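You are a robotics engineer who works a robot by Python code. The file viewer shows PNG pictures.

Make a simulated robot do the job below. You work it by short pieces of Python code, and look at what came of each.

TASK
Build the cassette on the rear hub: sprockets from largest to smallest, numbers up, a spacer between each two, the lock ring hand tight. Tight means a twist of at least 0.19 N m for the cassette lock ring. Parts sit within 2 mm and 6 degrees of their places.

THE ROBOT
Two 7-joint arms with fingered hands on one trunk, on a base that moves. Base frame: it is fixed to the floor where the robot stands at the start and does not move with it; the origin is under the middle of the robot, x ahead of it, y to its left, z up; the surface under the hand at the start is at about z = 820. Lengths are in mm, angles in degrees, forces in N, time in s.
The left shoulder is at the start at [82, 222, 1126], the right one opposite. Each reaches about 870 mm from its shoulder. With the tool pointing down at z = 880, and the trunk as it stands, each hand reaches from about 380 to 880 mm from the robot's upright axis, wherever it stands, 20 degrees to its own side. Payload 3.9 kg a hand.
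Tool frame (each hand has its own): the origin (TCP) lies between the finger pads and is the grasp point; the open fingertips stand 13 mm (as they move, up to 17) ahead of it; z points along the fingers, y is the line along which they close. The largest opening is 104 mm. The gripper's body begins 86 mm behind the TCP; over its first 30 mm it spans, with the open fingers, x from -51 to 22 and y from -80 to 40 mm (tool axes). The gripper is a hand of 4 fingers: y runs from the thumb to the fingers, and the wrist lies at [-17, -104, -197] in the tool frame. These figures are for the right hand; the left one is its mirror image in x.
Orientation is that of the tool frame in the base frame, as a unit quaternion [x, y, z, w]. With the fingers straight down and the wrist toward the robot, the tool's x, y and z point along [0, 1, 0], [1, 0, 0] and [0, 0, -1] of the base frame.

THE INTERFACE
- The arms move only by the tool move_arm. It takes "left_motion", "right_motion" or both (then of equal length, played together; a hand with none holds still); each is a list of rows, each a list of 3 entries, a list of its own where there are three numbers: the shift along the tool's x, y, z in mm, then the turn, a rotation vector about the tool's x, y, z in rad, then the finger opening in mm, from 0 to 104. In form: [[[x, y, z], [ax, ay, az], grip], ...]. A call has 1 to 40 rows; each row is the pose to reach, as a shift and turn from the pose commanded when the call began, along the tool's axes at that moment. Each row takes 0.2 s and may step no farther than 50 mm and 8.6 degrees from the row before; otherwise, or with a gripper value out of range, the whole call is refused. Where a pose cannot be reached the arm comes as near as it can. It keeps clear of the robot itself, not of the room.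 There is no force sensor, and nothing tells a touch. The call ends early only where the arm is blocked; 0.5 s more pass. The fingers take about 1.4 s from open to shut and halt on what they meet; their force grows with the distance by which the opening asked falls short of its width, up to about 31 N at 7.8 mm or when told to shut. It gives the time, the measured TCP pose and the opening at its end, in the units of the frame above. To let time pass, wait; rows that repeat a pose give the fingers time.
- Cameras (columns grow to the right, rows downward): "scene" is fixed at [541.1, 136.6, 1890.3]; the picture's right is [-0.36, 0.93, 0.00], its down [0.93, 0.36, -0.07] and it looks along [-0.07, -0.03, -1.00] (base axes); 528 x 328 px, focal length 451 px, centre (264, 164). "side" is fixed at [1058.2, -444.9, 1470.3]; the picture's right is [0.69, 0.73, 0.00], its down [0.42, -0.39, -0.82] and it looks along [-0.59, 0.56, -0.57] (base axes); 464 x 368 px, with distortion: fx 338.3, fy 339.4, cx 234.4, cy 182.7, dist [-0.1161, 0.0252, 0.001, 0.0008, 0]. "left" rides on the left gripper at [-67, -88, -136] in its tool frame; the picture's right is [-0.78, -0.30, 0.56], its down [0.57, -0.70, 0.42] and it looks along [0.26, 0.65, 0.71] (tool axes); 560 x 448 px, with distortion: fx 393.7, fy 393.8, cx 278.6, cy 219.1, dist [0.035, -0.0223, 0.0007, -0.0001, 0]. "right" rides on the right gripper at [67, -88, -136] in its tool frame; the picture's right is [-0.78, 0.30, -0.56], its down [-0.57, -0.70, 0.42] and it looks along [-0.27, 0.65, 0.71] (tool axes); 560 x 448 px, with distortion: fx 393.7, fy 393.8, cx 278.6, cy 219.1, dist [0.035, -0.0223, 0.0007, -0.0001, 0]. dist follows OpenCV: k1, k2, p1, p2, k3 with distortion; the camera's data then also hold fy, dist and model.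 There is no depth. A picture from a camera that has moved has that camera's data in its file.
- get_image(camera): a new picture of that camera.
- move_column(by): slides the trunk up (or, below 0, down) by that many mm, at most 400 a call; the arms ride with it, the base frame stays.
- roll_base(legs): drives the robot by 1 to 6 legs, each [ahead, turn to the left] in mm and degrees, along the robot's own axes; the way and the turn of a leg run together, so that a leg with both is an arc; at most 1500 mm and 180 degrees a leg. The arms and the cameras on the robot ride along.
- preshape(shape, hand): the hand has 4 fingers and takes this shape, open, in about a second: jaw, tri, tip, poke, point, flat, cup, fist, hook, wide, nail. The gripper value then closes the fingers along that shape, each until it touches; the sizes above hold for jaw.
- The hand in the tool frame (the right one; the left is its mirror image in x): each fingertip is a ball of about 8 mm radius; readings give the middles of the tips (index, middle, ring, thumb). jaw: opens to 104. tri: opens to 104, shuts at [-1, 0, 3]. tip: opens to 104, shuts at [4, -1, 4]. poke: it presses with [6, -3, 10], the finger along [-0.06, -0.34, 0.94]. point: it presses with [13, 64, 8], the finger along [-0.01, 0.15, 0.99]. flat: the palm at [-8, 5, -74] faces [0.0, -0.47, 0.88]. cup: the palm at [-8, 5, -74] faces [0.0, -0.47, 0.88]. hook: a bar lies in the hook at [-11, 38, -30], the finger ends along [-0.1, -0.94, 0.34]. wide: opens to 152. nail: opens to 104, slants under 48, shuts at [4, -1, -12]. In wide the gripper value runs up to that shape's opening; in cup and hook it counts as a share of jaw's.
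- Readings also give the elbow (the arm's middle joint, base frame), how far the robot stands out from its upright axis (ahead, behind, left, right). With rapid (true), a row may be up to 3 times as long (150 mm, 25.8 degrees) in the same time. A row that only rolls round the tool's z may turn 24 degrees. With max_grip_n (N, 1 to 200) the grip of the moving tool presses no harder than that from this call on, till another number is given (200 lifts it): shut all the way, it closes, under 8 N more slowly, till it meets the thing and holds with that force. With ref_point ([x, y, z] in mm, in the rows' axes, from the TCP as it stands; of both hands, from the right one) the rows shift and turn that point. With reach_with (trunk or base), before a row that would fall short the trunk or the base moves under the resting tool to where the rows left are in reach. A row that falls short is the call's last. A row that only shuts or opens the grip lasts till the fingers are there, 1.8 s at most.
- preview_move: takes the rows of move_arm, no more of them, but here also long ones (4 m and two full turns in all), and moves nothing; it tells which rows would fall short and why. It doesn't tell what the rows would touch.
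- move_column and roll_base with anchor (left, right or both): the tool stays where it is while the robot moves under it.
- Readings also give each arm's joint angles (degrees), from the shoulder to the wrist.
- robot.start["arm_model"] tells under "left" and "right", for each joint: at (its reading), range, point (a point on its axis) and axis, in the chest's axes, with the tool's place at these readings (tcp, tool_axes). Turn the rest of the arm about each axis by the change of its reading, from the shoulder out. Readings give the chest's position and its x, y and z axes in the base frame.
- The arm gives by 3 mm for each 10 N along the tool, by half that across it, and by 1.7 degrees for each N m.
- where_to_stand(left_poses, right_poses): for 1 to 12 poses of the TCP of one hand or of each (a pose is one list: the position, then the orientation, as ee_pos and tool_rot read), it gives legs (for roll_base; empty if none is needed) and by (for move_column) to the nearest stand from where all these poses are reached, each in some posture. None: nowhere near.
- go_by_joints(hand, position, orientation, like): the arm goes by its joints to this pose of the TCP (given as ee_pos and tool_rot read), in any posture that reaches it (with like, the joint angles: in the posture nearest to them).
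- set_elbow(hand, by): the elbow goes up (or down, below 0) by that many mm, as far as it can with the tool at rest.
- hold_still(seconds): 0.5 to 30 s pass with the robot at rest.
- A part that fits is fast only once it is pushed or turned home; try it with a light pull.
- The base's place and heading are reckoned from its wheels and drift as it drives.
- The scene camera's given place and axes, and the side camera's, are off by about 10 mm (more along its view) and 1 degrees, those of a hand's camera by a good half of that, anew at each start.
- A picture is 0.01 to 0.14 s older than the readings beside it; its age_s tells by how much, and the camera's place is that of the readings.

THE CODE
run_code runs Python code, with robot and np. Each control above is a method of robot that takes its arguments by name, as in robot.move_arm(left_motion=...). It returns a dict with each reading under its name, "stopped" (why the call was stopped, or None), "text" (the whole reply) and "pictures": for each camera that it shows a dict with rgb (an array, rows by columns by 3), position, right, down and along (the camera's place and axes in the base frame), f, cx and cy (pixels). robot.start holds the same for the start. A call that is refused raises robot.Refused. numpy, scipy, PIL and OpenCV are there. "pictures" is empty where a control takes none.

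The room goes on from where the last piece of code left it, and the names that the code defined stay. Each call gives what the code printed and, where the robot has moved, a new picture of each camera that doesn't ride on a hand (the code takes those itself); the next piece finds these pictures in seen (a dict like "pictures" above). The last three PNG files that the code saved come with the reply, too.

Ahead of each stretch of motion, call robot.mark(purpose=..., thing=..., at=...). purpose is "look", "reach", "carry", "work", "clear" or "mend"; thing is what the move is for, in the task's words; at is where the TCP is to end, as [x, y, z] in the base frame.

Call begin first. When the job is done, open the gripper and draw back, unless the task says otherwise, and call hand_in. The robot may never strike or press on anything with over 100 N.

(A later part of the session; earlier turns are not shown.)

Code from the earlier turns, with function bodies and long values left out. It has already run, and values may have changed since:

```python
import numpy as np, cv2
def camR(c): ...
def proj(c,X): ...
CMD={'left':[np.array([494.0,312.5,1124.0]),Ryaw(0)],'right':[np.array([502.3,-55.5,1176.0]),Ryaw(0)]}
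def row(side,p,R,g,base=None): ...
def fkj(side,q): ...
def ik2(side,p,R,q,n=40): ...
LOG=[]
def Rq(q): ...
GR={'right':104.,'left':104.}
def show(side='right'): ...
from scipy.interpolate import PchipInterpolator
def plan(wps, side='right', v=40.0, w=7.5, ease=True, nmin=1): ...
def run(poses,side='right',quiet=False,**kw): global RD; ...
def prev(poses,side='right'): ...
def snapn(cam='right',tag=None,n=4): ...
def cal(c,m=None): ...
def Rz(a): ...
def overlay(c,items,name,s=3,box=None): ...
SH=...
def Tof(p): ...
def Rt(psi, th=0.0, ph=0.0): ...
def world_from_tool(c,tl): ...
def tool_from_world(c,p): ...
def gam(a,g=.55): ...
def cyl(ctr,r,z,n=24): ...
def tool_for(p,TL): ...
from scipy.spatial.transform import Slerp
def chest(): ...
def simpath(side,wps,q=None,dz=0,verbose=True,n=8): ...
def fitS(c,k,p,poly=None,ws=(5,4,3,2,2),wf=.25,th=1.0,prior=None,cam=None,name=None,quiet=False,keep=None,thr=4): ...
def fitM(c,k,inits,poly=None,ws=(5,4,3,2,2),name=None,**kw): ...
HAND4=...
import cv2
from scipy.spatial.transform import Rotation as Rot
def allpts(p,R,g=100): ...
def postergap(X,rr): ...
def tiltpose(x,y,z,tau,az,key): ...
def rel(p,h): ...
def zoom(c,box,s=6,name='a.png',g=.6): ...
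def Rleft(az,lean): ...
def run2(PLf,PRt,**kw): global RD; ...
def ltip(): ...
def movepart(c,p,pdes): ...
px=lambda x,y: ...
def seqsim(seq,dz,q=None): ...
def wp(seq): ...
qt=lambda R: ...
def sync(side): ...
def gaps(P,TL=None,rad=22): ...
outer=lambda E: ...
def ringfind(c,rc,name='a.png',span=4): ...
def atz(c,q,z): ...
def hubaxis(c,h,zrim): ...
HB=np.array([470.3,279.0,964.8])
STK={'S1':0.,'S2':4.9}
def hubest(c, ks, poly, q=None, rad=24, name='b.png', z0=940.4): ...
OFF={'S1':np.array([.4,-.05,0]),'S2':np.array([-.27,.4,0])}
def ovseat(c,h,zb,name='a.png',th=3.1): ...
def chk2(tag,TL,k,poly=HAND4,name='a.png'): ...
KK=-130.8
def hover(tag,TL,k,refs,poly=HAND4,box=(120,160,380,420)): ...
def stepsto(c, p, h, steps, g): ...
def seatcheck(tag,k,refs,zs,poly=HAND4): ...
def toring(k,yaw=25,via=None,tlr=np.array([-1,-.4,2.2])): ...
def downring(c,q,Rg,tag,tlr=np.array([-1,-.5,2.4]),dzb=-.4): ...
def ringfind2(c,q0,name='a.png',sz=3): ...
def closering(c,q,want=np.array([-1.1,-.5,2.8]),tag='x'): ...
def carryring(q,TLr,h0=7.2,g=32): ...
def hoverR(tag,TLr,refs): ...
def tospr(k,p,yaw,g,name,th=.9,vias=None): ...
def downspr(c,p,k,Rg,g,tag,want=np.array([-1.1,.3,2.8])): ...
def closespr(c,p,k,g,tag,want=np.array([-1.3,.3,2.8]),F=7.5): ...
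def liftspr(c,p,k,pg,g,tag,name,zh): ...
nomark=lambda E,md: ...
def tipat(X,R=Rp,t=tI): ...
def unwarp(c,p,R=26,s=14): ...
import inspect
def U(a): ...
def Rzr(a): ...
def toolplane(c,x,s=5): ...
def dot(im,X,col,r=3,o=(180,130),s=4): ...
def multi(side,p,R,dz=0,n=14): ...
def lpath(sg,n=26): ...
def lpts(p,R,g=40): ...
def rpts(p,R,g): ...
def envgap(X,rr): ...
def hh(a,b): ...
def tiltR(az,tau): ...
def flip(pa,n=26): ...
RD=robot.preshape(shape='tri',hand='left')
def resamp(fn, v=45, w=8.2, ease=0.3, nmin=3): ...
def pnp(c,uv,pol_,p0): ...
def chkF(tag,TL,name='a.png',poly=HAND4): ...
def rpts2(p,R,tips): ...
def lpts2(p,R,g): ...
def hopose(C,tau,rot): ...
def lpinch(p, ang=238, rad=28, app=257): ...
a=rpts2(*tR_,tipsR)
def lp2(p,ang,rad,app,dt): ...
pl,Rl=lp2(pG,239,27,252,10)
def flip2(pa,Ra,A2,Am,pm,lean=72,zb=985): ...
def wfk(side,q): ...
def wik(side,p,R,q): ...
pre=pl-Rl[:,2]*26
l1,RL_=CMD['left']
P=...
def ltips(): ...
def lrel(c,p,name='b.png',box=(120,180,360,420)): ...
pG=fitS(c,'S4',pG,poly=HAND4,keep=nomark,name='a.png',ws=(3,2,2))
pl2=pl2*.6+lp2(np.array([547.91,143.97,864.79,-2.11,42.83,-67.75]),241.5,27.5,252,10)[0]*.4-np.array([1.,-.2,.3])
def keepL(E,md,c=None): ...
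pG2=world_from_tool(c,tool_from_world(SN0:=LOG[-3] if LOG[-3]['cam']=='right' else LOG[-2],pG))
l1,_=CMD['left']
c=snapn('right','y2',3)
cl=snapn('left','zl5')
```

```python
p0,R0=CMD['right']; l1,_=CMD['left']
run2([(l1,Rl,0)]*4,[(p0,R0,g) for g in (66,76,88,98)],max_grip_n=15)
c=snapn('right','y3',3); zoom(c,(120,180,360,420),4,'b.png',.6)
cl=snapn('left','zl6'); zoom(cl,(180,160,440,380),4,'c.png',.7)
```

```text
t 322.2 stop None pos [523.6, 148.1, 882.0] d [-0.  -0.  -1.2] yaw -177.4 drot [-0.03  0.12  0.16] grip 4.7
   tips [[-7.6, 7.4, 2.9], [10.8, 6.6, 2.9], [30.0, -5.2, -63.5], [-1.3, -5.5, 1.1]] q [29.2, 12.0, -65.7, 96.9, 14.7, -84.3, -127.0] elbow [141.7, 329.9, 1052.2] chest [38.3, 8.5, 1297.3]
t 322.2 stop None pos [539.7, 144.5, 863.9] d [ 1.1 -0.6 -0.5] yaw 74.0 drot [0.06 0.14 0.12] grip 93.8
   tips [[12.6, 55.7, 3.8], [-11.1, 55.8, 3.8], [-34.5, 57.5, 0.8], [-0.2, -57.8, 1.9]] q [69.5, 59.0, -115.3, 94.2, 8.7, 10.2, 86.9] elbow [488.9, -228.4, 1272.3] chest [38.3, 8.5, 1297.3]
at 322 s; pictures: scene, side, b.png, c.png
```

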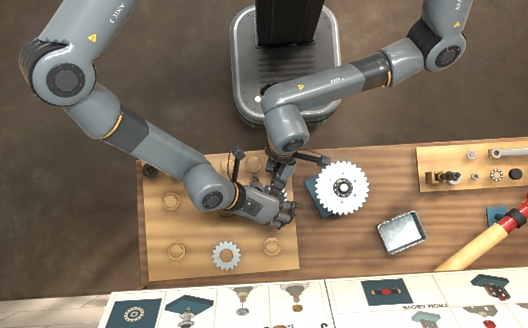

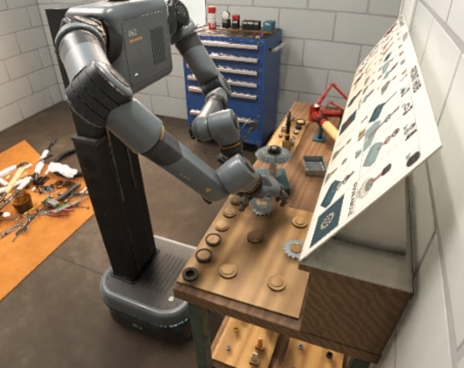

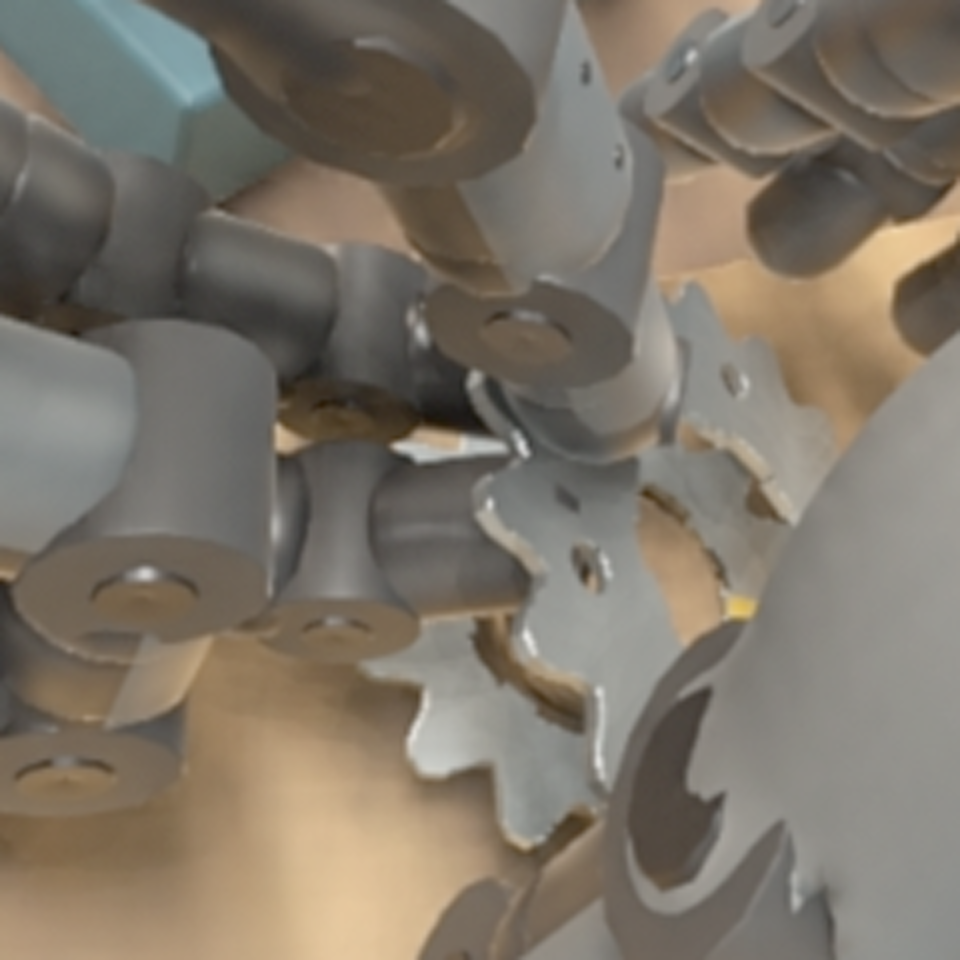

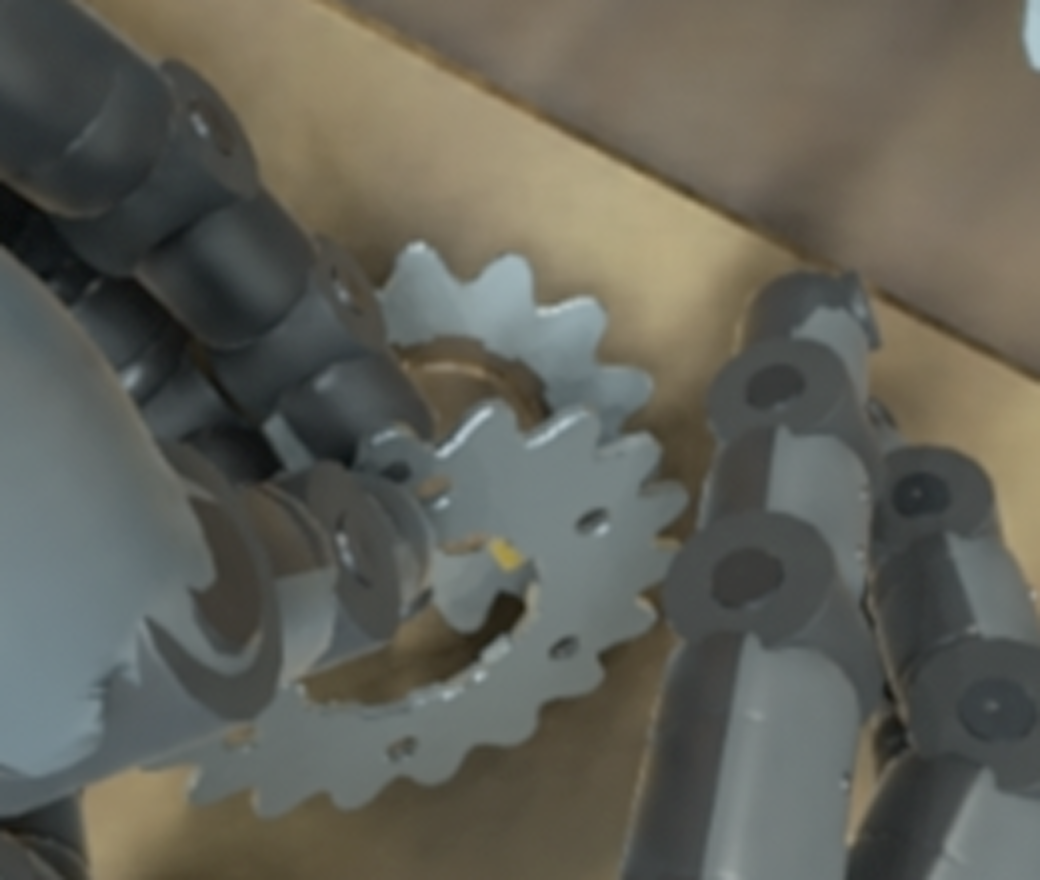

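```python
def lmask(c,grow=2.):
    X,rr=lpts2(np.array(c['rd']['left_ee_pos']),Rq(c['rd']['left_tool_rot']),2); cm=cal(c); uv=proj(cm,X); d=(X-cm['position'])@camR(cm)[2]
    ok=d>20; uv=uv[ok]; R_=((rr+grow)*394/np.maximum(d,20))[ok]
    return lambda m: (np.linalg.norm(m[:,None]-uv[None],axis=2)>R_).all(1)
uv=np.array([(735,380),(590,567),(690,285),(757,340),(478,378),(480,495),(522,640),(598,780)])/4+[120,180]-.375
q=pnp(c,uv,[(26.25,150),(26.25,270),(38.37,160),(38.37,140),(38.37,240),(38.37,260),(38.37,280),(38.37,300)],hopose([548,144,867],30,-67))
lm=lmask(c); pG=fitS(c,'S4',q,poly=HAND4,keep=lambda E,md:nomark(E,md)&lm(E['m']),name='a.png',ws=(3,2,2))
def ltool(): return np.array(RD['left_ee_pos']),Rq(RD['left_tool_rot'])
lp,lR=ltool(); o,R=Tof(pG); TLL=(lR.T@(o-lp),lR.T@R); print(TLL[0].round(1)); print(TLL[1].round(3)); print('key dir in left tool',(TLL[1]@U(240)).round(3))
p0,R0=CMD['right']; b=lpts2(lp,lR,2); plate=(o+np.array([U(a_)*r_ for a_ in range(0,360,10) for r_ in (28,37)])@R.T,np.ones(72))
RW=Rt(85,0); PR=plan([(p0-R0[:,2]*24+[3,-1,0],R0,98),(p0-R0[:,2]*55+[24,-14,0],R0,98),(np.array([625,75,960.]),RW,92)],v=30)
tp=RD['right_fingertips']; print([(round(hh(rpts2(x[0],x[1],tp),b)),round(hh(rpts2(x[0],x[1],tp),plate)),round(postergap(*allpts(*x)))) for x in PR]); print(prev(PR)[:60])
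```

```text
pnp [550.9 144.3 866.9  -6.6  28.7 -66. ] rms 0.69
S4 [548.3  140.51 873.61  -6.55  30.72 -67.1 ] 8 med 0.12 [1.4  2.23 3.86 0.82 0.92 0.24]
[ 9.4 -6.2 24.7]
[[ 0.952 -0.295 -0.087]
 [-0.092 -0.004 -0.996]
 [ 0.293  0.955 -0.031]]
key dir in left tool [-0.22   0.05  -0.974]
[(17, 13, 100), (37, 18, 83), (54, 47, 63), (72, 79, 56), (84, 91, 57), (92, 96, 58)]
every row is in reach
right fingertips at the last pose, as
at 322 s; pictures: scene, side, a.png
```

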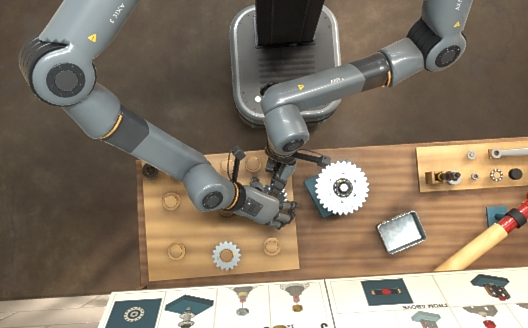

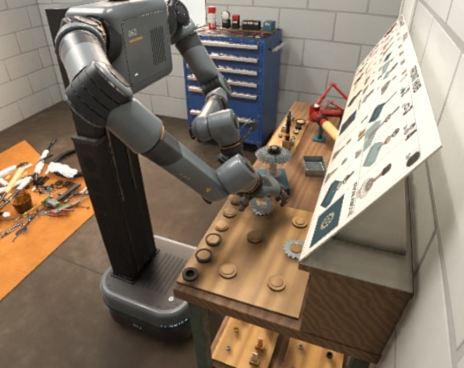

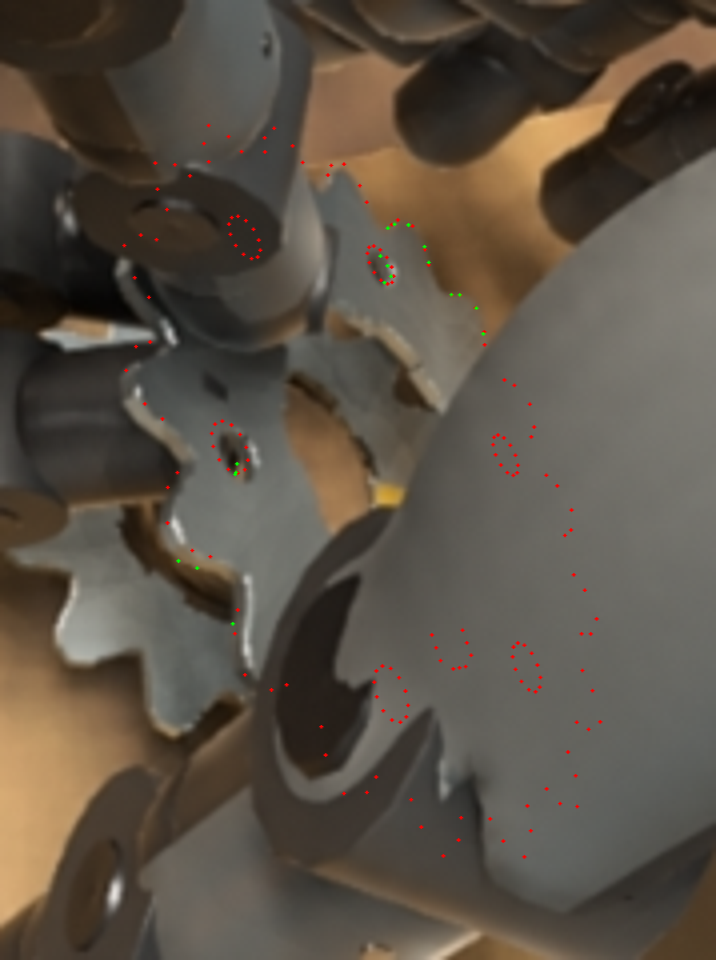

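```python
o,R=Tof(q); TLL=(lR.T@(o-lp),lR.T@R); print(TLL[0].round(1))
robot.mark(purpose='mend',thing='18T sprocket',at=[625,75,960])
run(PR)
pl,Rl=CMD['left']
qa,_=wik('left',pl+[-10,-10,130],Rl,RD['left_joint angles'])
R2=Rleft(216.5,72); PB=np.array([470,279,1030.])-R2[:,2]*30
qb,e=wik('left',PB,R2,[7,27,-65,89,-96,-81,117])
Q=[wfk('left',qa+(qb-qa)*f) for f in np.linspace(0,1,19)]
print(qa.round(),qb.round(),e,prev([(x[0],x[1],2) for x in Q]+[(PB-[0,0,60],R2,2)],'left')[:330])
for Am,pm in ((180,[520,200,1020]),(195,[540,200,1020]),(205,[560,180,1000])):
    fn=flip2(pl,Rl,216.5,Am,pm); Q2=[fn(f) for f in np.linspace(0,1,21)[1:]]
    print(Am,pm,prev(Q2,'left')[:200].split('\n')[0])
```

```text
[ 6.  -2.1 30.8]
t 323.9 stop None pos [625.4, 74.1, 960.5] d [ 0.4 -0.9  0.5] yaw 85.1 drot [ 0.11 -0.12  0.07] grip 92.8
   tips [[10.6, 49.4, 5.7], [-10.9, 54.2, 3.9], [-34.2, 54.1, 0.6], [0.0, -54.9, 3.2]] q [93.3, 70.2, -132.1, 97.1, -4.2, 17.5, 87.8] elbow [477.8, -255.1, 1378.2] chest [38.3, 8.4, 1297.3]
[  34.   10.  -58.  112.   20. -104. -127.] [  7.  28. -63. 102. -93. -79. 105.] 0.00017469188303527892 left hand would fall short: row 16, 17, 18, 19, 20 (row 16: the arm would meet the robot's body; short by 1.0 mm and 48.0 degrees; another posture of the arm reaches the last pose; with reach_with the robot looks for a place from which the rows are in reach)
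left fingertips at the last pose, as now bent (base frame): [[456.0, 25
180 [520, 200, 1020] left hand would fall short: row 16, 17, 18, 19, 20 (row 16: the arm would meet the robot's body; short by 2.0 mm and 38.0 degrees; another posture of the arm reaches the last pose; with reach_with the
195 [540, 200, 1020] left hand would fall short: row 16, 17, 18, 19, 20 (row 16: the arm would meet the robot's body; short by 1.0 mm and 31.0 degrees; another posture of the arm reaches the last pose; with reach_with the
205 [560, 180, 1000] left hand would fall short: row 16, 17, 18, 19, 20 (row 16: the arm would meet the robot's body; short by 2.0 mm and 31.0 degrees; another posture of the arm reaches the last pose; with reach_with the
at 324 s; pictures: scene, side
```

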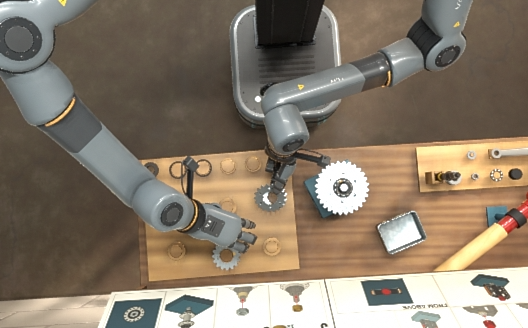

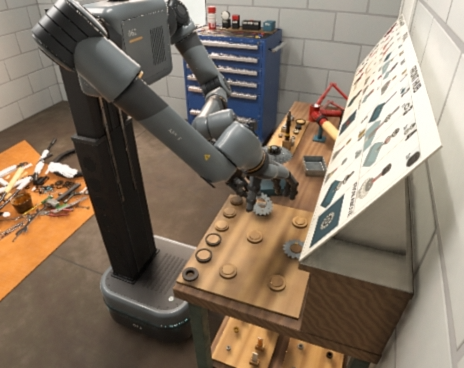

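```python
cp,cR=chest()
def family(side,p,R,q0,dz=0,step=8):
    cp,cR=chest(); cp=cp+[0,0,dz]; pc=cR.T@(p-cp); Rc=cR.T@R; q0,e=ik2(side,pc,Rc,q0,80); out=[q0]
    for sg in (1,-1):
        q=q0.copy(); nprev=None; L=[]
        for i in range(40):
            J=fkj(side,q)[2]; nv=np.linalg.svd(J)[2][-1]
            if nprev is None: nv=nv*sg*np.sign(nv[2])
            elif nv@nprev<0: nv=-nv
            nprev=nv; q2,e=ik2(side,pc,Rc,q+nv*step*2,30)
            if e>.5 or np.linalg.norm(q2-q)<step*.5: break
            q=q2; L.append(q)
        out=out+L if sg>0 else L[::-1]+out
    return out
for z in (964,1030):
  print(z)
  for q_ in family('left',np.array([470,279,z])-R2[:,2]*30,R2,qb):
    pts=fkj('left',q_)[3]; print('  ',q_.round(),'elbow(chest)',pts[3].round(),'wrist',pts[5].round())
print(fkj('left',np.array(RD['left_joint angles']))[3].round())
```

```text
964
   [  42.   31. -105.   91.  -59. -113.  122.] elbow(chest) [ 272.  323. -191.] wrist [ 260.   26. -363.]
   [  38.   31. -100.   91.  -64. -109.  120.] elbow(chest) [ 254.  330. -204.] wrist [ 260.   26. -363.]
   [  30.   32.  -91.   90.  -72. -103.  117.] elbow(chest) [ 223.  337. -223.] wrist [ 260.   26. -363.]
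   [ 22.  31. -82.  90. -80. -96. 116.] elbow(chest) [ 190.  338. -240.] wrist [ 260.   26. -363.]
   [ 14.  29. -73.  90. -88. -89. 115.] elbow(chest) [ 155.  334. -256.] wrist [ 260.   26. -363.]
   [  7.  26. -65.  90. -96. -81. 115.] elbow(chest) [ 120.  324. -268.] wrist [ 260.   26. -363.]
   [  -0.   22.  -57.   90. -104.  -74.  117.] elbow(chest) [  85.  308. -277.] wrist [ 260.   26. -363.]
   [  -7.   17.  -49.   90. -113.  -67.  119.] elbow(chest) [  53.  288. -283.] wrist [ 260.   26. -363.]
   [ -13.   12.  -42.   90. -123.  -61.  123.] elbow(chest) [  25.  264. -284.] wrist [ 260.   26. -363.]
   [ -18.    7.  -36.   91. -133.  -55.  128.] elbow(chest) [   1.  237. -282.] wrist [ 260.   26. -363.]
   [ -23.    1.  -30.   93. -143.  -50.  133.] elbow(chest) [ -19.  209. -277.] wrist [ 260.   26. -363.]
   [ -27.   -5.  -26.   94. -154.  -46.  140.] elbow(chest) [ -34.  182. -270.] wrist [ 260.   26. -363.]
   [ -29.   -8.  -23.   95. -162.  -44.  145.] elbow(chest) [ -42.  163. -263.] wrist [ 260.   26. -363.]
1030
   [  46.   36. -102.  104.  -60. -113.  114.] elbow(chest) [ 283.  343. -168.] wrist [ 260.   26. -297.]
   [  40.   36.  -96.  104.  -65. -108.  111.] elbow(chest) [ 263.  350. -184.] wrist [ 260.   26. -297.]
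   [  32.   36.  -88.  103.  -72. -102.  108.] elbow(chest) [ 230.  356. -207.] wrist [ 260.   26. -297.]
   [ 23.  35. -79. 103. -79. -94. 106.] elbow(chest) [ 195.  355. -229.] wrist [ 260.   26. -297.]
   [ 15.  32. -71. 102. -86. -87. 105.] elbow(chest) [ 158.  349. -248.] wrist [ 260.   26. -297.]
   [  7.  28. -63. 102. -93. -79. 105.] elbow(chest) [ 120.  337. -263.] wrist [ 260.   26. -297.]
   [  -1.   24.  -55.  102. -101.  -71.  106.] elbow(chest) [  82.  318. -274.] wrist [ 260.   26. -297.]
   [  -8.   19.  -49.  102. -109.  -63.  109.] elbow(chest) [  47.  294. -281.] wrist [ 260.   26. -297.]
   [ -14.   13.  -42.  102. -118.  -56.  112.] elbow(chest) [  16.  267. -282.] wrist [ 260.   26. -297.]
   [ -20.    7.  -37.  103. -127.  -49.  117.] elbow(chest) [ -10.  238. -280.] wrist [ 260.   26. -297.]
   [ -25.    1.  -33.  104. -137.  -44.  123.] elbow(chest) [ -31.  209. -273.] wrist [ 260.   26. -297.]
   [ -29.   -4.  -29.  106. -148.  -39.  131.] elbow(chest) [ -47.  181. -265.] wrist [ 260.   26. -297.]
   [ -33.   -9.  -27.  107. -159.  -36.  139.] elbow(chest) [ -58.  155. -254.] wrist [ 260.   26. -297.]
[[  70.  154.    0.]
 [  80.  222.    3.]
 [ 122.  237.  -72.]
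 [ 230.  243. -245.]
 [ 273.  140. -261.]
 [ 390.  -66. -221.]
 [ 408.  -72. -273.]]
at 324 s; pictures: none, as the robot has not moved
```

```python
def platepts(p,R,TLx,rads=(28,38)):
    o=p+R@TLx[0]; A=R@TLx[1]; X=o+np.array([U(a_)*r_ for a_ in range(0,360,15) for r_ in rads])@A.T; return X,np.ones(len(X))
ra=rpts2(*CMD['right'],RD['right_fingertips'])
for za,zb,la in ((1020,1030,60),(1030,1040,68),(1040,1040,72)):
    Ra=Rleft(185,la)@Rzr(180); pa=np.array([505,150,za])
    qa,_=wik('left',pa,Ra,RD['left_joint angles'])
    PB=np.array([470,279,zb])-R2[:,2]*30; qb,e=wik('left',PB,R2,[11,30,-67,102,-90,-83,105])
    Q=[wfk('left',qa+(qb-qa)*f) for f in np.linspace(0,1,19)]
    print(za,zb,qa.round(),qb.round(),'hand',np.array([envgap(*lpts2(x[0],x[1],2)) for x in Q]).min(0).round(),'plate',np.array([envgap(*platepts(x[0],x[1],TLL)) for x in Q]).min(0).round(),'right',min(hh(ra,lpts2(x[0],x[1],2)) for x in Q).round())
print(np.array([x[0] for x in Q[::3]]).round())
```

```text
1020 1030 [  32.   13.  -58.  116.   17. -103. -126.] [ 11.  30. -67. 102. -89. -83. 105.] hand [ 35.  23. 129. 176.] plate [ 17.  20. 126. 131.] right 89.0
1030 1040 [  30.   16.  -62.  120.   10.  -98. -124.] [ 11.  31. -66. 104. -89. -82. 104.] hand [ 46.  35. 138. 186.] plate [ 29.  25. 139. 144.] right 90.0
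1040 1040 [  30.   17.  -63.  121.    6.  -95. -123.] [ 11.  31. -66. 104. -89. -82. 104.] hand [ 52.  42. 139. 190.] plate [ 35.  26. 145. 149.] right 91.0
[[ 505.  150. 1040.]
 [ 497.  221. 1038.]
 [ 477.  269. 1035.]
 [ 461.  293. 1030.]
 [ 455.  300. 1030.]
 [ 454.  291. 1037.]
 [ 447.  262. 1049.]]
at 324 s; pictures: none, as the robot has not moved
```

```python
robot.mark(purpose='mend',thing='18T sprocket',at=[446,261,1060])
Ra=Rleft(185,70)@Rzr(180); pa=np.array([505,148,1045.]); pl,Rl=CMD['left']
P=plan([(pl+[-3,-1,25],Rl,0),(pl*.5+pa*.5+[0,-6,0],Slerp([0,1],Rot.from_matrix([Rl,Ra]))(.5).as_matrix(),0),(pa,Ra,0)],side='left',v=22)
print(len(P),np.array([envgap(*lpts2(x[0],x[1],2)) for x in P]).min(0).round(),np.array([envgap(*platepts(x[0],x[1],TLL)) for x in P]).min(0).round(),prev(P,'left')[:50])
run(P,side='left')
cl=snapn('left','zl7'); zoom(cl,(180,160,440,380),4,'c.png',.7)
```

```text
9 [ 53.  70.  34. 270.] [ 61.  83.  18. 340.] every row is in reach
left fingertips at the last 
t 326.0 stop None pos [506.1, 146.5, 1045.9] d [ 1.1 -1.5  0.9] yaw -175.4 drot [ 0.1   0.24 -0.07] grip 4.7
   tips [[-7.6, 7.4, 2.9], [10.8, 6.6, 2.9], [29.5, -5.0, -65.1], [-1.3, -5.5, 1.1]] q [31.1, 15.0, -61.9, 120.4, 8.3, -98.2, -124.2] elbow [139.5, 344.7, 1061.9] chest [38.3, 8.8, 1297.9]
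at 326 s; pictures: scene, side, c.png
```

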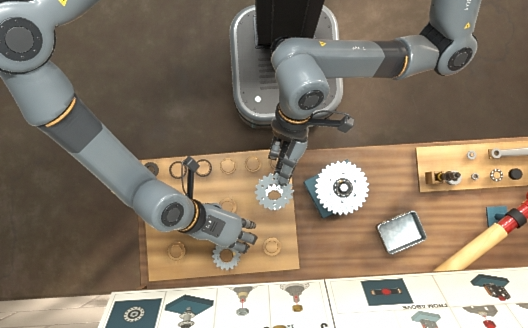

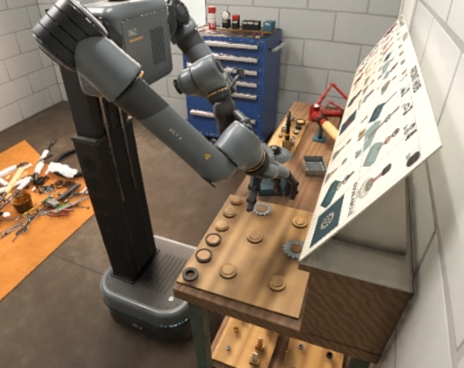

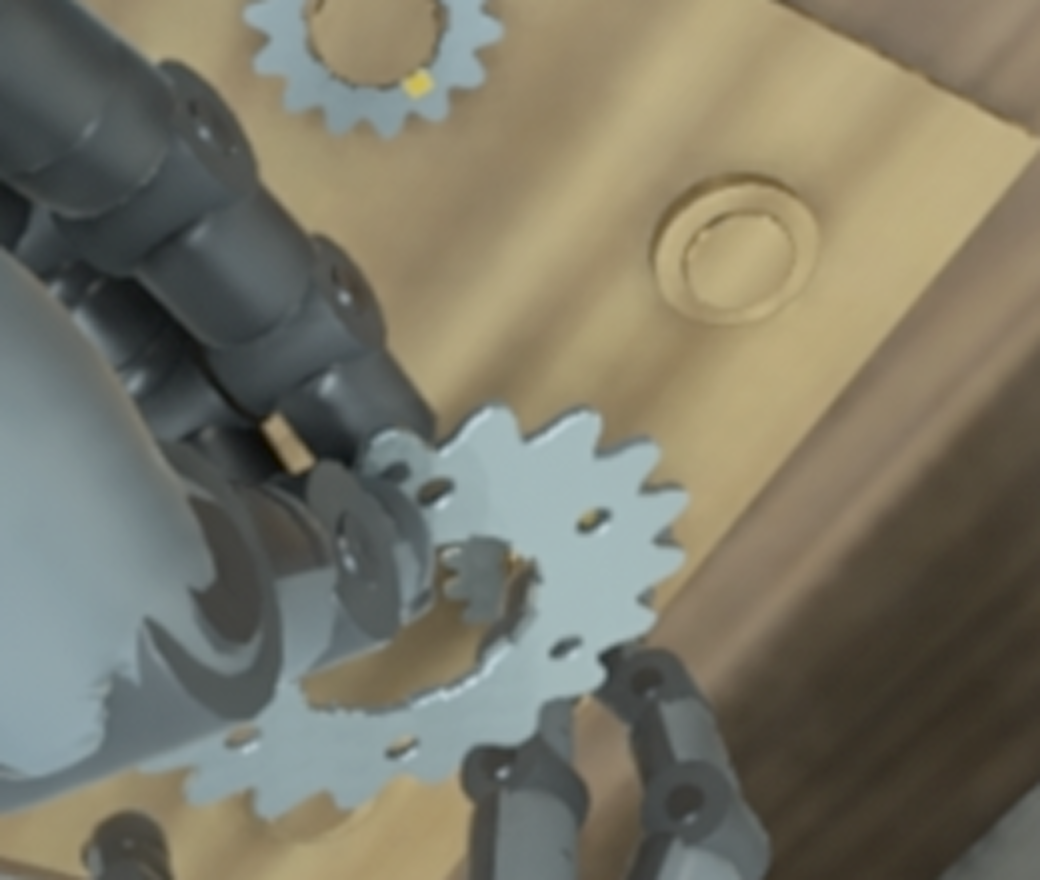

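```python
FL=Rz(240)@np.diag([1.,-1,-1]); TU=(TLL[0]-1.85*TLL[1][:,2],TLL[1]@FL)
pe,Re=tool_for(tiltpose(470,279,1048,10,42,KK),TU); print(pe,Re.round(2),np.degrees(np.arctan2(-Re[1,2],-Re[0,2]))%360,np.degrees(np.arcsin(-Re[2,2])))
qb,e=wik('left',pe,Re,[11,30,-67,102,-90,-83,105]); print(qb.round(),e)
qa=np.array(RD['left_joint angles']); Q=[wfk('left',qa+(qb-qa)*f) for f in np.linspace(0,1,19)]
g1=np.array([envgap(*lpts2(x[0],x[1],2)) for x in Q]).min(0); g2=np.array([envgap(*platepts(x[0],x[1],TLL)) for x in Q]).min(0); print(g1.round(),g2.round())
assert min(g1.min(),g2.min())>25
RD=robot.go_by_joints(hand='left',position=list(map(float,pe)),orientation=list(map(float,Rot.from_matrix(Re).as_quat())),like=list(map(float,qb)))
CMD['left']=[pe.copy(),Re.copy()]; print(RD['text'][:300]); show('left')
cl=snapn('left','zl8'); zoom(cl,(180,160,440,380),4,'c.png',.7)
```

```text
[ 449.18407842  255.5107943  1051.11835163] [[-0.6   0.13  0.79]
 [ 0.8   0.    0.6 ]
 [ 0.08  0.99 -0.11]] 217.18629678392904 6.175191191900013
[ 14.  30. -68.  96. -99. -86. 107.] 0.02646955554820816
[ 54.  46. 117. 185.] [ 49.  45. 159. 146.]
Traceback (most recent call last):
  File "code355", line 7, in <module>
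    RD=robot.go_by_joints(hand='left',position=list(map(float,pe)),orientation=list(map(float,Rot.from_matrix(Re).as_quat())),like=list(map(float,qb)))
Refused: it found no way there; nothing moved
at 326 s; pictures: scene, side
```

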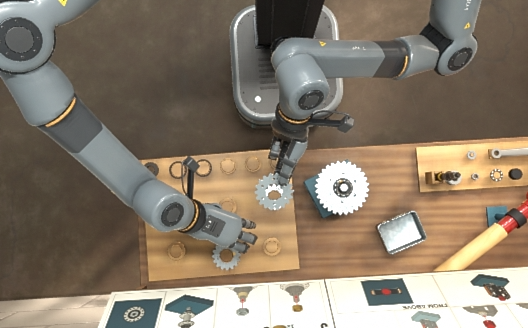

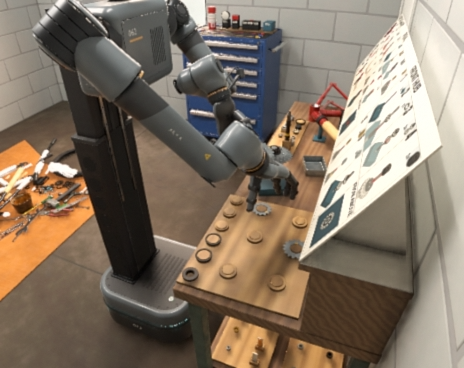

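```python
fam=family('left',pe,Re,[4,20,-63,104,82,80,-88])
for q_ in fam: print('  ',q_.round(),'elbow',fkj('left',q_)[3][3].round())
for idx in range(1,len(fam)-1,2):
    qb=fam[idx]; Q=[wfk('left',qa+(qb-qa)*f) for f in np.linspace(0,1,21)[1:]]
    print(qb.round(),'mid',Q[9][0].round(),prev([(x[0],x[1],2) for x in Q],'left')[:170].split('\n')[0])
```

```text
[ 42.  36. -94. 118. 100. 111. -93.] elbow [ 272.  346. -178.]
   [ 33.  36. -86. 118.  94. 103. -94.] elbow [ 235.  355. -204.]
   [ 23.  35. -79. 118.  88.  95. -94.] elbow [ 195.  357. -228.]
   [ 14.  32. -71. 118.  82.  86. -93.] elbow [ 153.  350. -249.]
   [  5.  28. -65. 117.  76.  78. -91.] elbow [ 111.  335. -265.]
   [ -3.  23. -59. 116.  68.  70. -89.] elbow [  70.  312. -276.]
   [-10.  17. -54. 115.  60.  62. -85.] elbow [  33.  283. -282.]
   [-16.  10. -50. 114.  51.  56. -80.] elbow [   2.  250. -282.]
   [-22.   3. -47. 113.  41.  51. -73.] elbow [ -22.  215. -277.]
   [-27.  -3. -44. 111.  31.  47. -66.] elbow [ -39.  181. -268.]
   [-31.  -9. -42. 109.  20.  45. -58.] elbow [ -50.  148. -256.]
   [-35. -15. -40. 106.   9.  45. -50.] elbow [ -55.  118. -243.]
   [-38. -21. -38. 104.  -2.  45. -43.] elbow [ -57.   92. -229.]
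[ 33.  36. -86. 118.  94. 103. -94.] mid [ 476.  -60. 1113.] left hand would fall short: row 20 (row 20: the arm would meet the robot's body; short by 10.0 mm and 61.0 degrees; another posture of the arm reaches the last pose; with
[ 14.  32. -71. 118.  82.  86. -93.] mid [ 500.  -24. 1096.] left hand would fall short: row 20 (row 20: the arm would meet the robot's body; short by 8.0 mm and 62.0 degrees; another posture of the arm reaches the last pose; with 
[ -3.  23. -59. 116.  68.  70. -89.] mid [ 517.    4. 1081.] left hand would fall short: row 20 (row 20: the arm would meet the robot's body; short by 7.0 mm and 61.0 degrees; another posture of the arm reaches the last pose; with 
[-16.  10. -50. 114.  51.  56. -80.] mid [ 530.   25. 1069.] left hand would fall short: row 20 (row 20: the arm would meet the robot's body; short by 7.0 mm and 61.0 degrees; another posture of the arm reaches the last pose; with 
[-27.  -3. -44. 111.  31.  47. -66.] mid [ 543.   44. 1062.] left hand would fall short: row 20 (row 20: the arm would meet the robot's body; short by 6.0 mm and 62.0 degrees; another posture of the arm reaches the last pose; with 
[-35. -15. -40. 106.   9.  45. -50.] mid [ 556.   66. 1062.] left hand would fall short: row 20 (row 20: the arm would meet the robot's body; short by 6.0 mm and 62.0 degrees; another posture of the arm reaches the last pose; with
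at 326 s; pictures: scene, side
```

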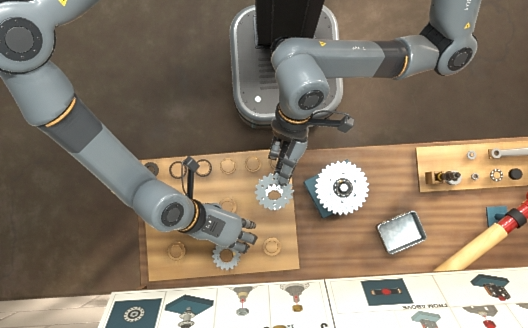

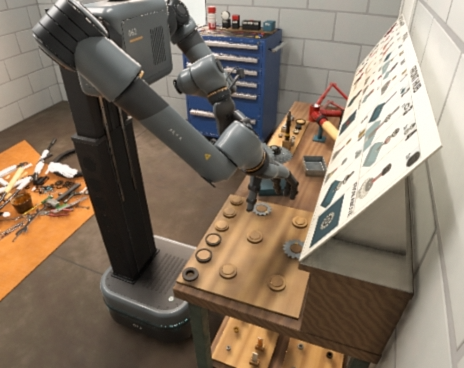

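```python
def rowsU(side,poses):
    out=[]; pv=np.zeros(3)
    for p,R,g in poses:
        r=row(side,p,R,g); v=np.array(r[1]); n=np.linalg.norm(v)
        if n>1e-6:
            alt=v*(1-2*np.pi/n)
            if np.linalg.norm(alt-pv)<np.linalg.norm(v-pv): v=alt
        r[1]=list(map(float,v)); pv=v; out.append(r)
    return out
def prevU(P,side): return robot.preview_move(**{side+'_motion':rowsU(side,P)})['text']
pa,Ra=CMD['left']
for nm,qb in (('pos',fam[4]),('neg',wik('left',pe,Re,[11,30,-67,102,-90,-83,105])[0])):
    Q=[wfk('left',qa+(qb-qa)*f) for f in np.linspace(0,1,21)[1:]]
    print(nm,prevU([(x[0],x[1],2) for x in Q]+[(pe-[0,0,80],Re,2)],'left')[:200].split('\n')[0])
sl=Rot.from_matrix(Re@Ra.T).as_rotvec(); print(np.degrees(np.linalg.norm(sl)),(sl/np.linalg.norm(sl)).round(2))
def mkflip(Am,pm,pe,Re):
    S=PchipInterpolator([0,.55,1],np.array([pa,pm,pe])); Az=PchipInterpolator([0,.45,1],[185,Am,217.2]); dR=Rot.from_matrix(Rleft(217.2,84).T@Re).as_rotvec()
    return lambda f:(S(f),Rleft(float(Az(f)),70+14*f)@Rot.from_rotvec(dR*f).as_matrix()@Rzr(180*(1-np.clip(f/.85,0,1))),0)
for Am,pm in ((165,[505,170,1035]),(180,[505,170,1035]),(195,[505,180,1035])):
    Q=[mkflip(Am,pm,pe,Re)(f) for f in np.linspace(0,1,25)[1:]]
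    o=simpath('left',[(x[0],x[1]) for x in Q],verbose=False,n=2)
    print(Am,prevU(Q+[(pe-[0,0,80],Re,0)],'left')[:200].split('\n')[0],o[11][0].round(),o[-1][0].round())
```

```text
pos every row is in reach
neg every row is in reach
177.01688589106047 [ 0.91  0.35 -0.23]
165 every row is in reach [  -4.    7.  -19.  120.   77.  -60. -131.] [ -43.  -21.  -16.  122.  140.  -36. -165.]
180 every row is in reach [ -10.    9.  -30.  126.   58.  -40. -120.] [ -43.  -20.  -16.  121.  142.  -36. -167.]
195 every row is in reach [-17.   5. -40. 125.  23. -25. -99.] [-20.   6. -48. 113.  45.  52. -76.]
at 326 s; pictures: scene, side
```

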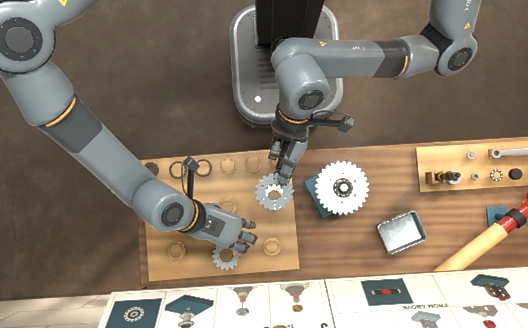

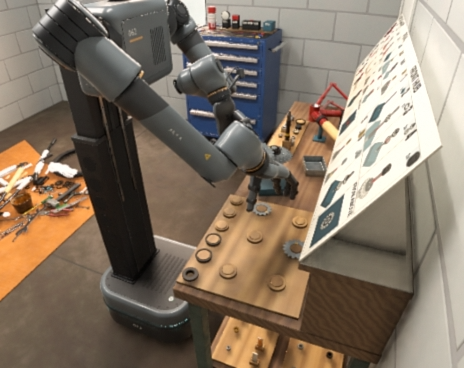

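```python
def runU(poses,side,**kw):
    global RD
    RD=robot.move_arm(**{side+'_motion':rowsU(side,poses)},**kw)
    CMD[side]=[np.array(poses[-1][0],float),poses[-1][1]]; GR[side]=poses[-1][2]
    if RD['stopped'] or 'short' in RD['text']: print('!!',RD['text'])
    show(side)
pe,Re=tool_for(tiltpose(470,279,1015,12,42,KK),TU)
qb=wik('left',pe,Re,[11,30,-67,102,-90,-83,105])[0]; qa=wik('left',pa,Ra,RD['left_joint angles'])[0]
def fn(f):
    p,R,_=wfk('left',qa+(qb-qa)*f); return (p+np.array([12,-35,6])*np.sin(np.pi*f),R,0)
P=resamp(fn,v=35,w=8.0); print(len(P),qb.round())
g1=np.array([envgap(*lpts2(x[0],x[1],2)) for x in P]).min(0); g2=np.array([envgap(*platepts(x[0],x[1],TLL)) for x in P]).min(0); print(g1.round(),g2.round(),min(hh(ra,lpts2(x[0],x[1],2)) for x in P).round())
t=prevU(P,'left'); print(t[:60]); assert min(g1.min(),g2.min())>20 and t.startswith('every')
robot.mark(purpose='carry',thing='18T sprocket',at=list(pe.round()))
runU(P,'left')
cl=snapn('left','zl8'); zoom(cl,(180,160,440,380),4,'c.png',.7)
```

```text
31 [ 14.  29. -69.  91. -99. -87. 111.]
[ 37.  34.  97. 209.] [ 34.  21. 144. 165.] 90.0
every row is in reach
left fingertips at the last pose, as n
t 332.4 stop None pos [449.3, 254.9, 1019.9] d [-0.  -0.7  0.7] yaw 9.6 drot [-0.07  0.26 -0.17] grip 3.6
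   tips [[-6.5, 8.7, 3.3], [10.8, 6.6, 2.9], [29.5, -5.0, -65.1], [-1.3, -5.5, 1.1]] q [12.1, 28.0, -67.7, 91.0, -99.9, -85.4, 110.7] elbow [24.9, 372.4, 1038.7] chest [38.3, 8.6, 1297.8]
at 332 s; pictures: scene, side, c.png
```

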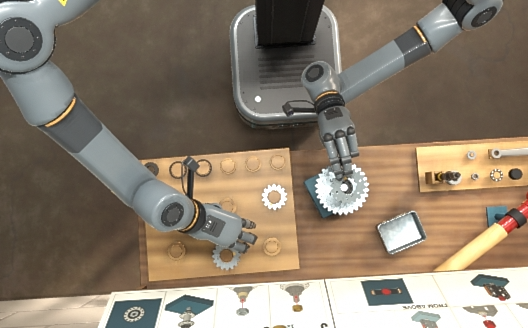

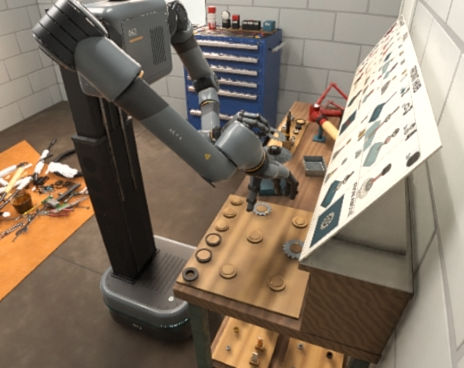

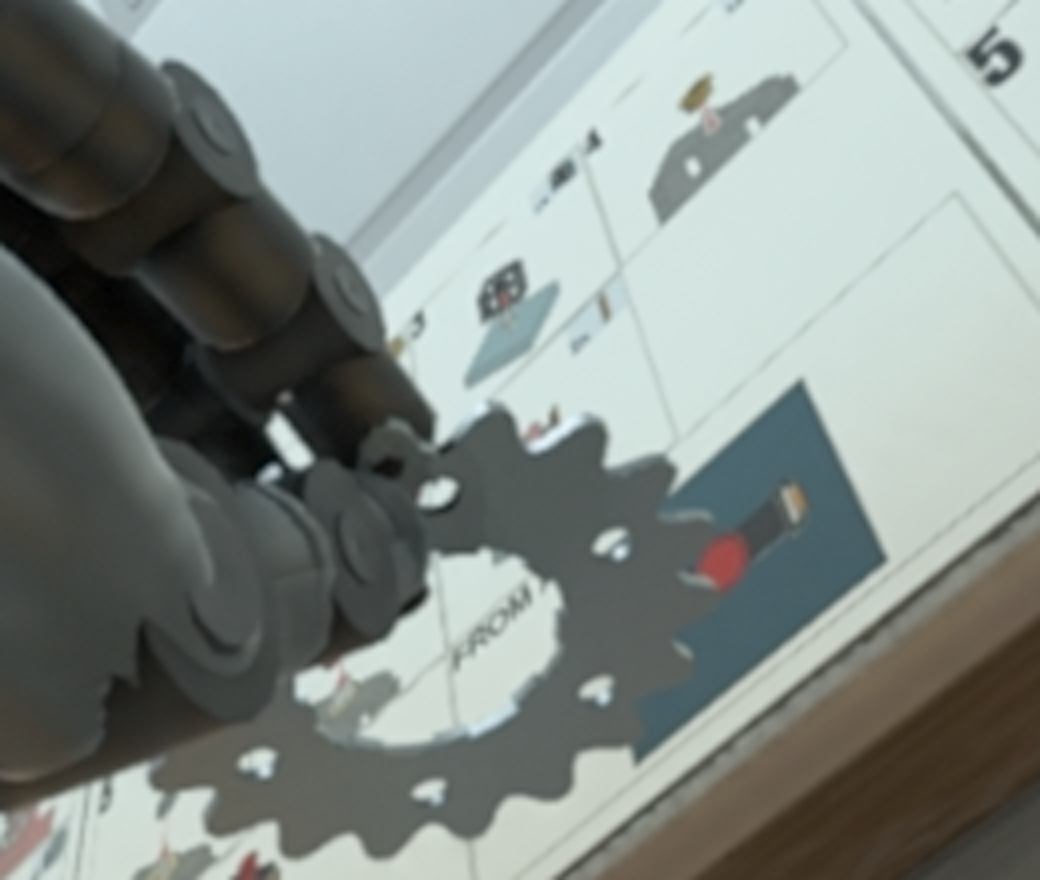

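```python
pl1,Rl1=tool_for(tiltpose(470,279,990,8,42,KK),TU)
PL=plan([(pl1,Rl1,0)],side='left',v=6)
yo=112; po=np.array([470,279,1016.])-30*U(yo+90)-8*U(yo)
PR=plan([(np.array([600,130,1005.]),Rt(92),90),(np.array([545,235,1022.]),Rt(106),88),(po,Rt(yo),88)],v=32)
n=max(len(PL),len(PR)); PLx=PL+[PL[-1]]*(n-len(PL))
tp=RD['right_fingertips']
print([(round(hh(rpts2(b[0],b[1],tp),lpts2(a[0],a[1],2))),round(hh(rpts2(b[0],b[1],tp),platepts(a[0],a[1],TLL))),round(postergap(*allpts(*b)))) for a,b in zip(PLx,PR)])
print(prev(PR)[:30],prev(PL,'left')[:30]); simpath('right',[(po,Rt(yo))],n=20)
robot.mark(purpose='carry',thing='18T sprocket',at=list(pl1.round()))
run2(PL,PR)
c=snapn('right','y4',4); zoom(c,(100,150,380,448),4,'c.png',.7)
```

```text
[(168, 144, 59), (154, 130, 60), (136, 114, 61), (114, 91, 63), (89, 61, 66), (66, 36, 71), (54, 25, 77), (49, 23, 81), (47, 21, 84), (49, 18, 88)]
every row is in reach
right fi every row is in reach
left fin
  q [ 105.   40. -128.   89.   -3.   26.   95.] err 0.0 elbow [ 487.  -90. 1403.] wrist [ 556.  192. 1212.] n 584
t 334.9 stop None pos [449.2, 254.0, 992.7] d [ 0.1 -1.5  0.7] yaw -10.3 drot [0.03 0.22 0.13] grip 3.7
   tips [[-8.7, 9.0, 3.3], [10.8, 6.6, 2.9], [29.5, -5.0, -65.1], [-1.3, -5.5, 1.1]] q [13.1, 25.4, -68.8, 81.8, -103.8, -89.3, 116.3] elbow [33.8, 361.5, 1034.6] chest [37.8, 8.9, 1298.5]
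t 334.9 stop None pos [500.6, 282.0, 1016.3] d [-0.2 -0.8  0.3] yaw 112.1 drot [-0.13  0.09  0.15] grip 88.5
   tips [[10.7, 49.9, 5.0], [-11.3, 51.2, 4.4], [-33.6, 51.5, 0.1], [-0.2, -53.5, 2.9]] q [105.2, 39.8, -127.6, 88.6, -3.9, 26.4, 95.5] elbow [487.6, -92.1, 1401.2] chest [37.8, 8.9, 1298.5]
at 335 s; pictures: scene, side, c.png
```

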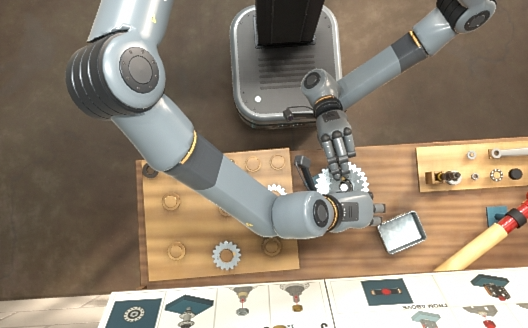

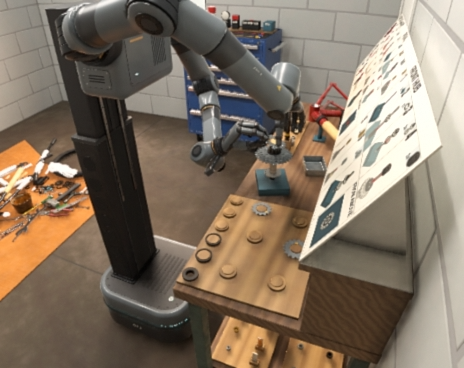

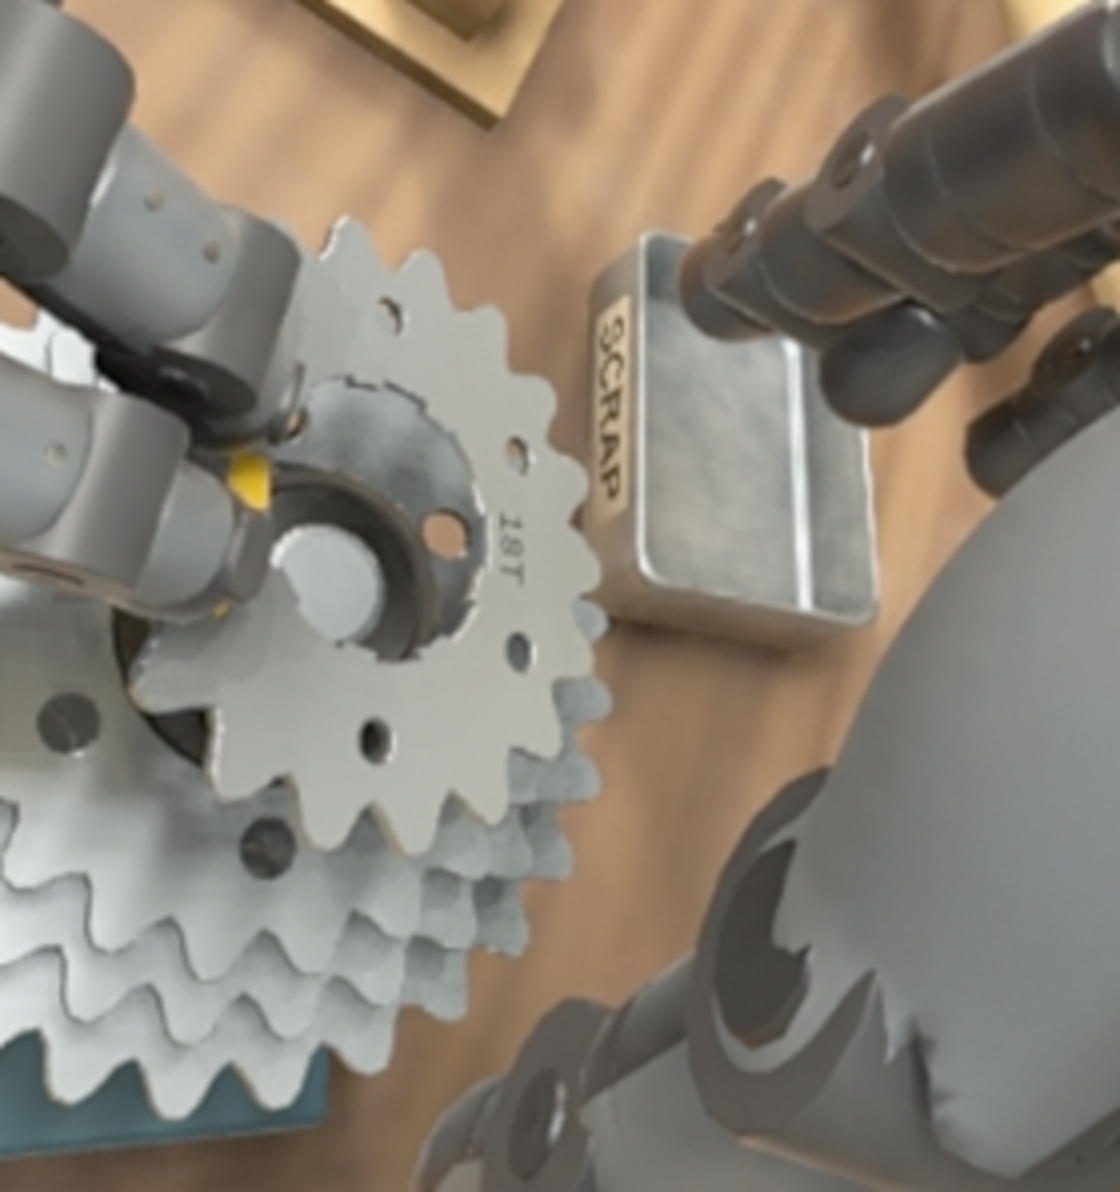

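```python
print(STK,OFF)
src=inspect.getsource(hubest).replace('def hubest(c,ks,poly,q=None,rad=24,','def hubest2(c,ks,poly,q=None,rad=24,xk=None,').replace("for u,v in E['m']])","for u,v in E['m']])&(True if xk is None else xk(E['m']))")
exec(src)
def measL(tag,p0,refs=('S3','S2','S1'),k='S4',c=None,multi_=False):
    c=c or snapn('right',tag,4); lm=lmask(c,0.)
    hubm=cv2.convexHull(proj(cal(c),np.vstack([cyl(HB,18,950,24),cyl(HB,18,966,24)]))[:,:2].astype(np.float32))
    kp=lambda E,md:nomark(E,md)&lm(E['m'])
    if multi_: p=fitM(c,k,[p0+[dx,dy,dz,0,0,0] for dx,dy,dz in((0,0,0),(2,0,0),(-2,0,0),(0,2,0),(0,-2,0),(0,0,-3))],poly=HAND4,keep=kp,name='a.png',ws=(6,4,3,2,2))
    else: p=fitS(c,k,p0,poly=HAND4,keep=kp,name='a.png',ws=(4,3,2,2))
    h,o=hubest2(c,list(refs),HAND4,p,rad=SH[k][0],xk=lm); rel(p,np.r_[h,0,0,KK]); return c,p,h
uv=np.array([(390,315),(517,455),(520,650),(377,740),(345,215),(425,250),(135,685),(222,795),(328,850),(422,853)])/4+[100,150]-.375
q=pnp(c,uv,[(26.25,270),(26.25,210),(26.25,150),(26.25,90),(38.37,280),(38.37,260),(38.37,40),(38.37,60),(38.37,80),(38.37,100)],tiltpose(470,279,987,18,42,KK))
c,pU,h=measL('y4',q,c=c)
```

```text
{'S1': 0.0, 'S2': 4.9, 'S3': 9.9} {'S1': array([ 0.4 , -0.05,  0.  ]), 'S2': array([-0.27,  0.4 ,  0.  ]), 'S3': array([ 0.2, -0.2,  0. ])}
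pnp [ 467.2  278.3  989.9  -12.7   10.7 -131.8] rms 0.62
S4 [ 467.71  280.59  985.68  -10.87   12.29 -131.14] 67 med 0.12 [0.04 0.15 0.27 0.15 0.12 0.07]
score 59 S3 [ 469.91  279.14  950.44    0.06   -0.08 -130.84] 24 med 0.20 [0.09 0.13 0.32 0.15 0.15 0.14]
score 61 S2 [ 470.34  279.17  944.96    0.03   -0.02 -131.44] 20 med 0.17 [0.09 0.16 0.29 0.14 0.14 0.12]
score 78 S1 [ 469.75  279.27  940.55    0.09    0.08 -130.57] 28 med 0.12 [0.07 0.13 0.25 0.12 0.14 0.08]
hub [[470.11, 278.94, 964.74], [470.07, 279.57, 964.26], [470.15, 279.22, 964.75]]
rel [-2.4   1.35 21.09] tilt 16.4 az 41 along u -0.90 v -2.60 dkey -0.34
at 335 s; pictures: a.png, b.png
```

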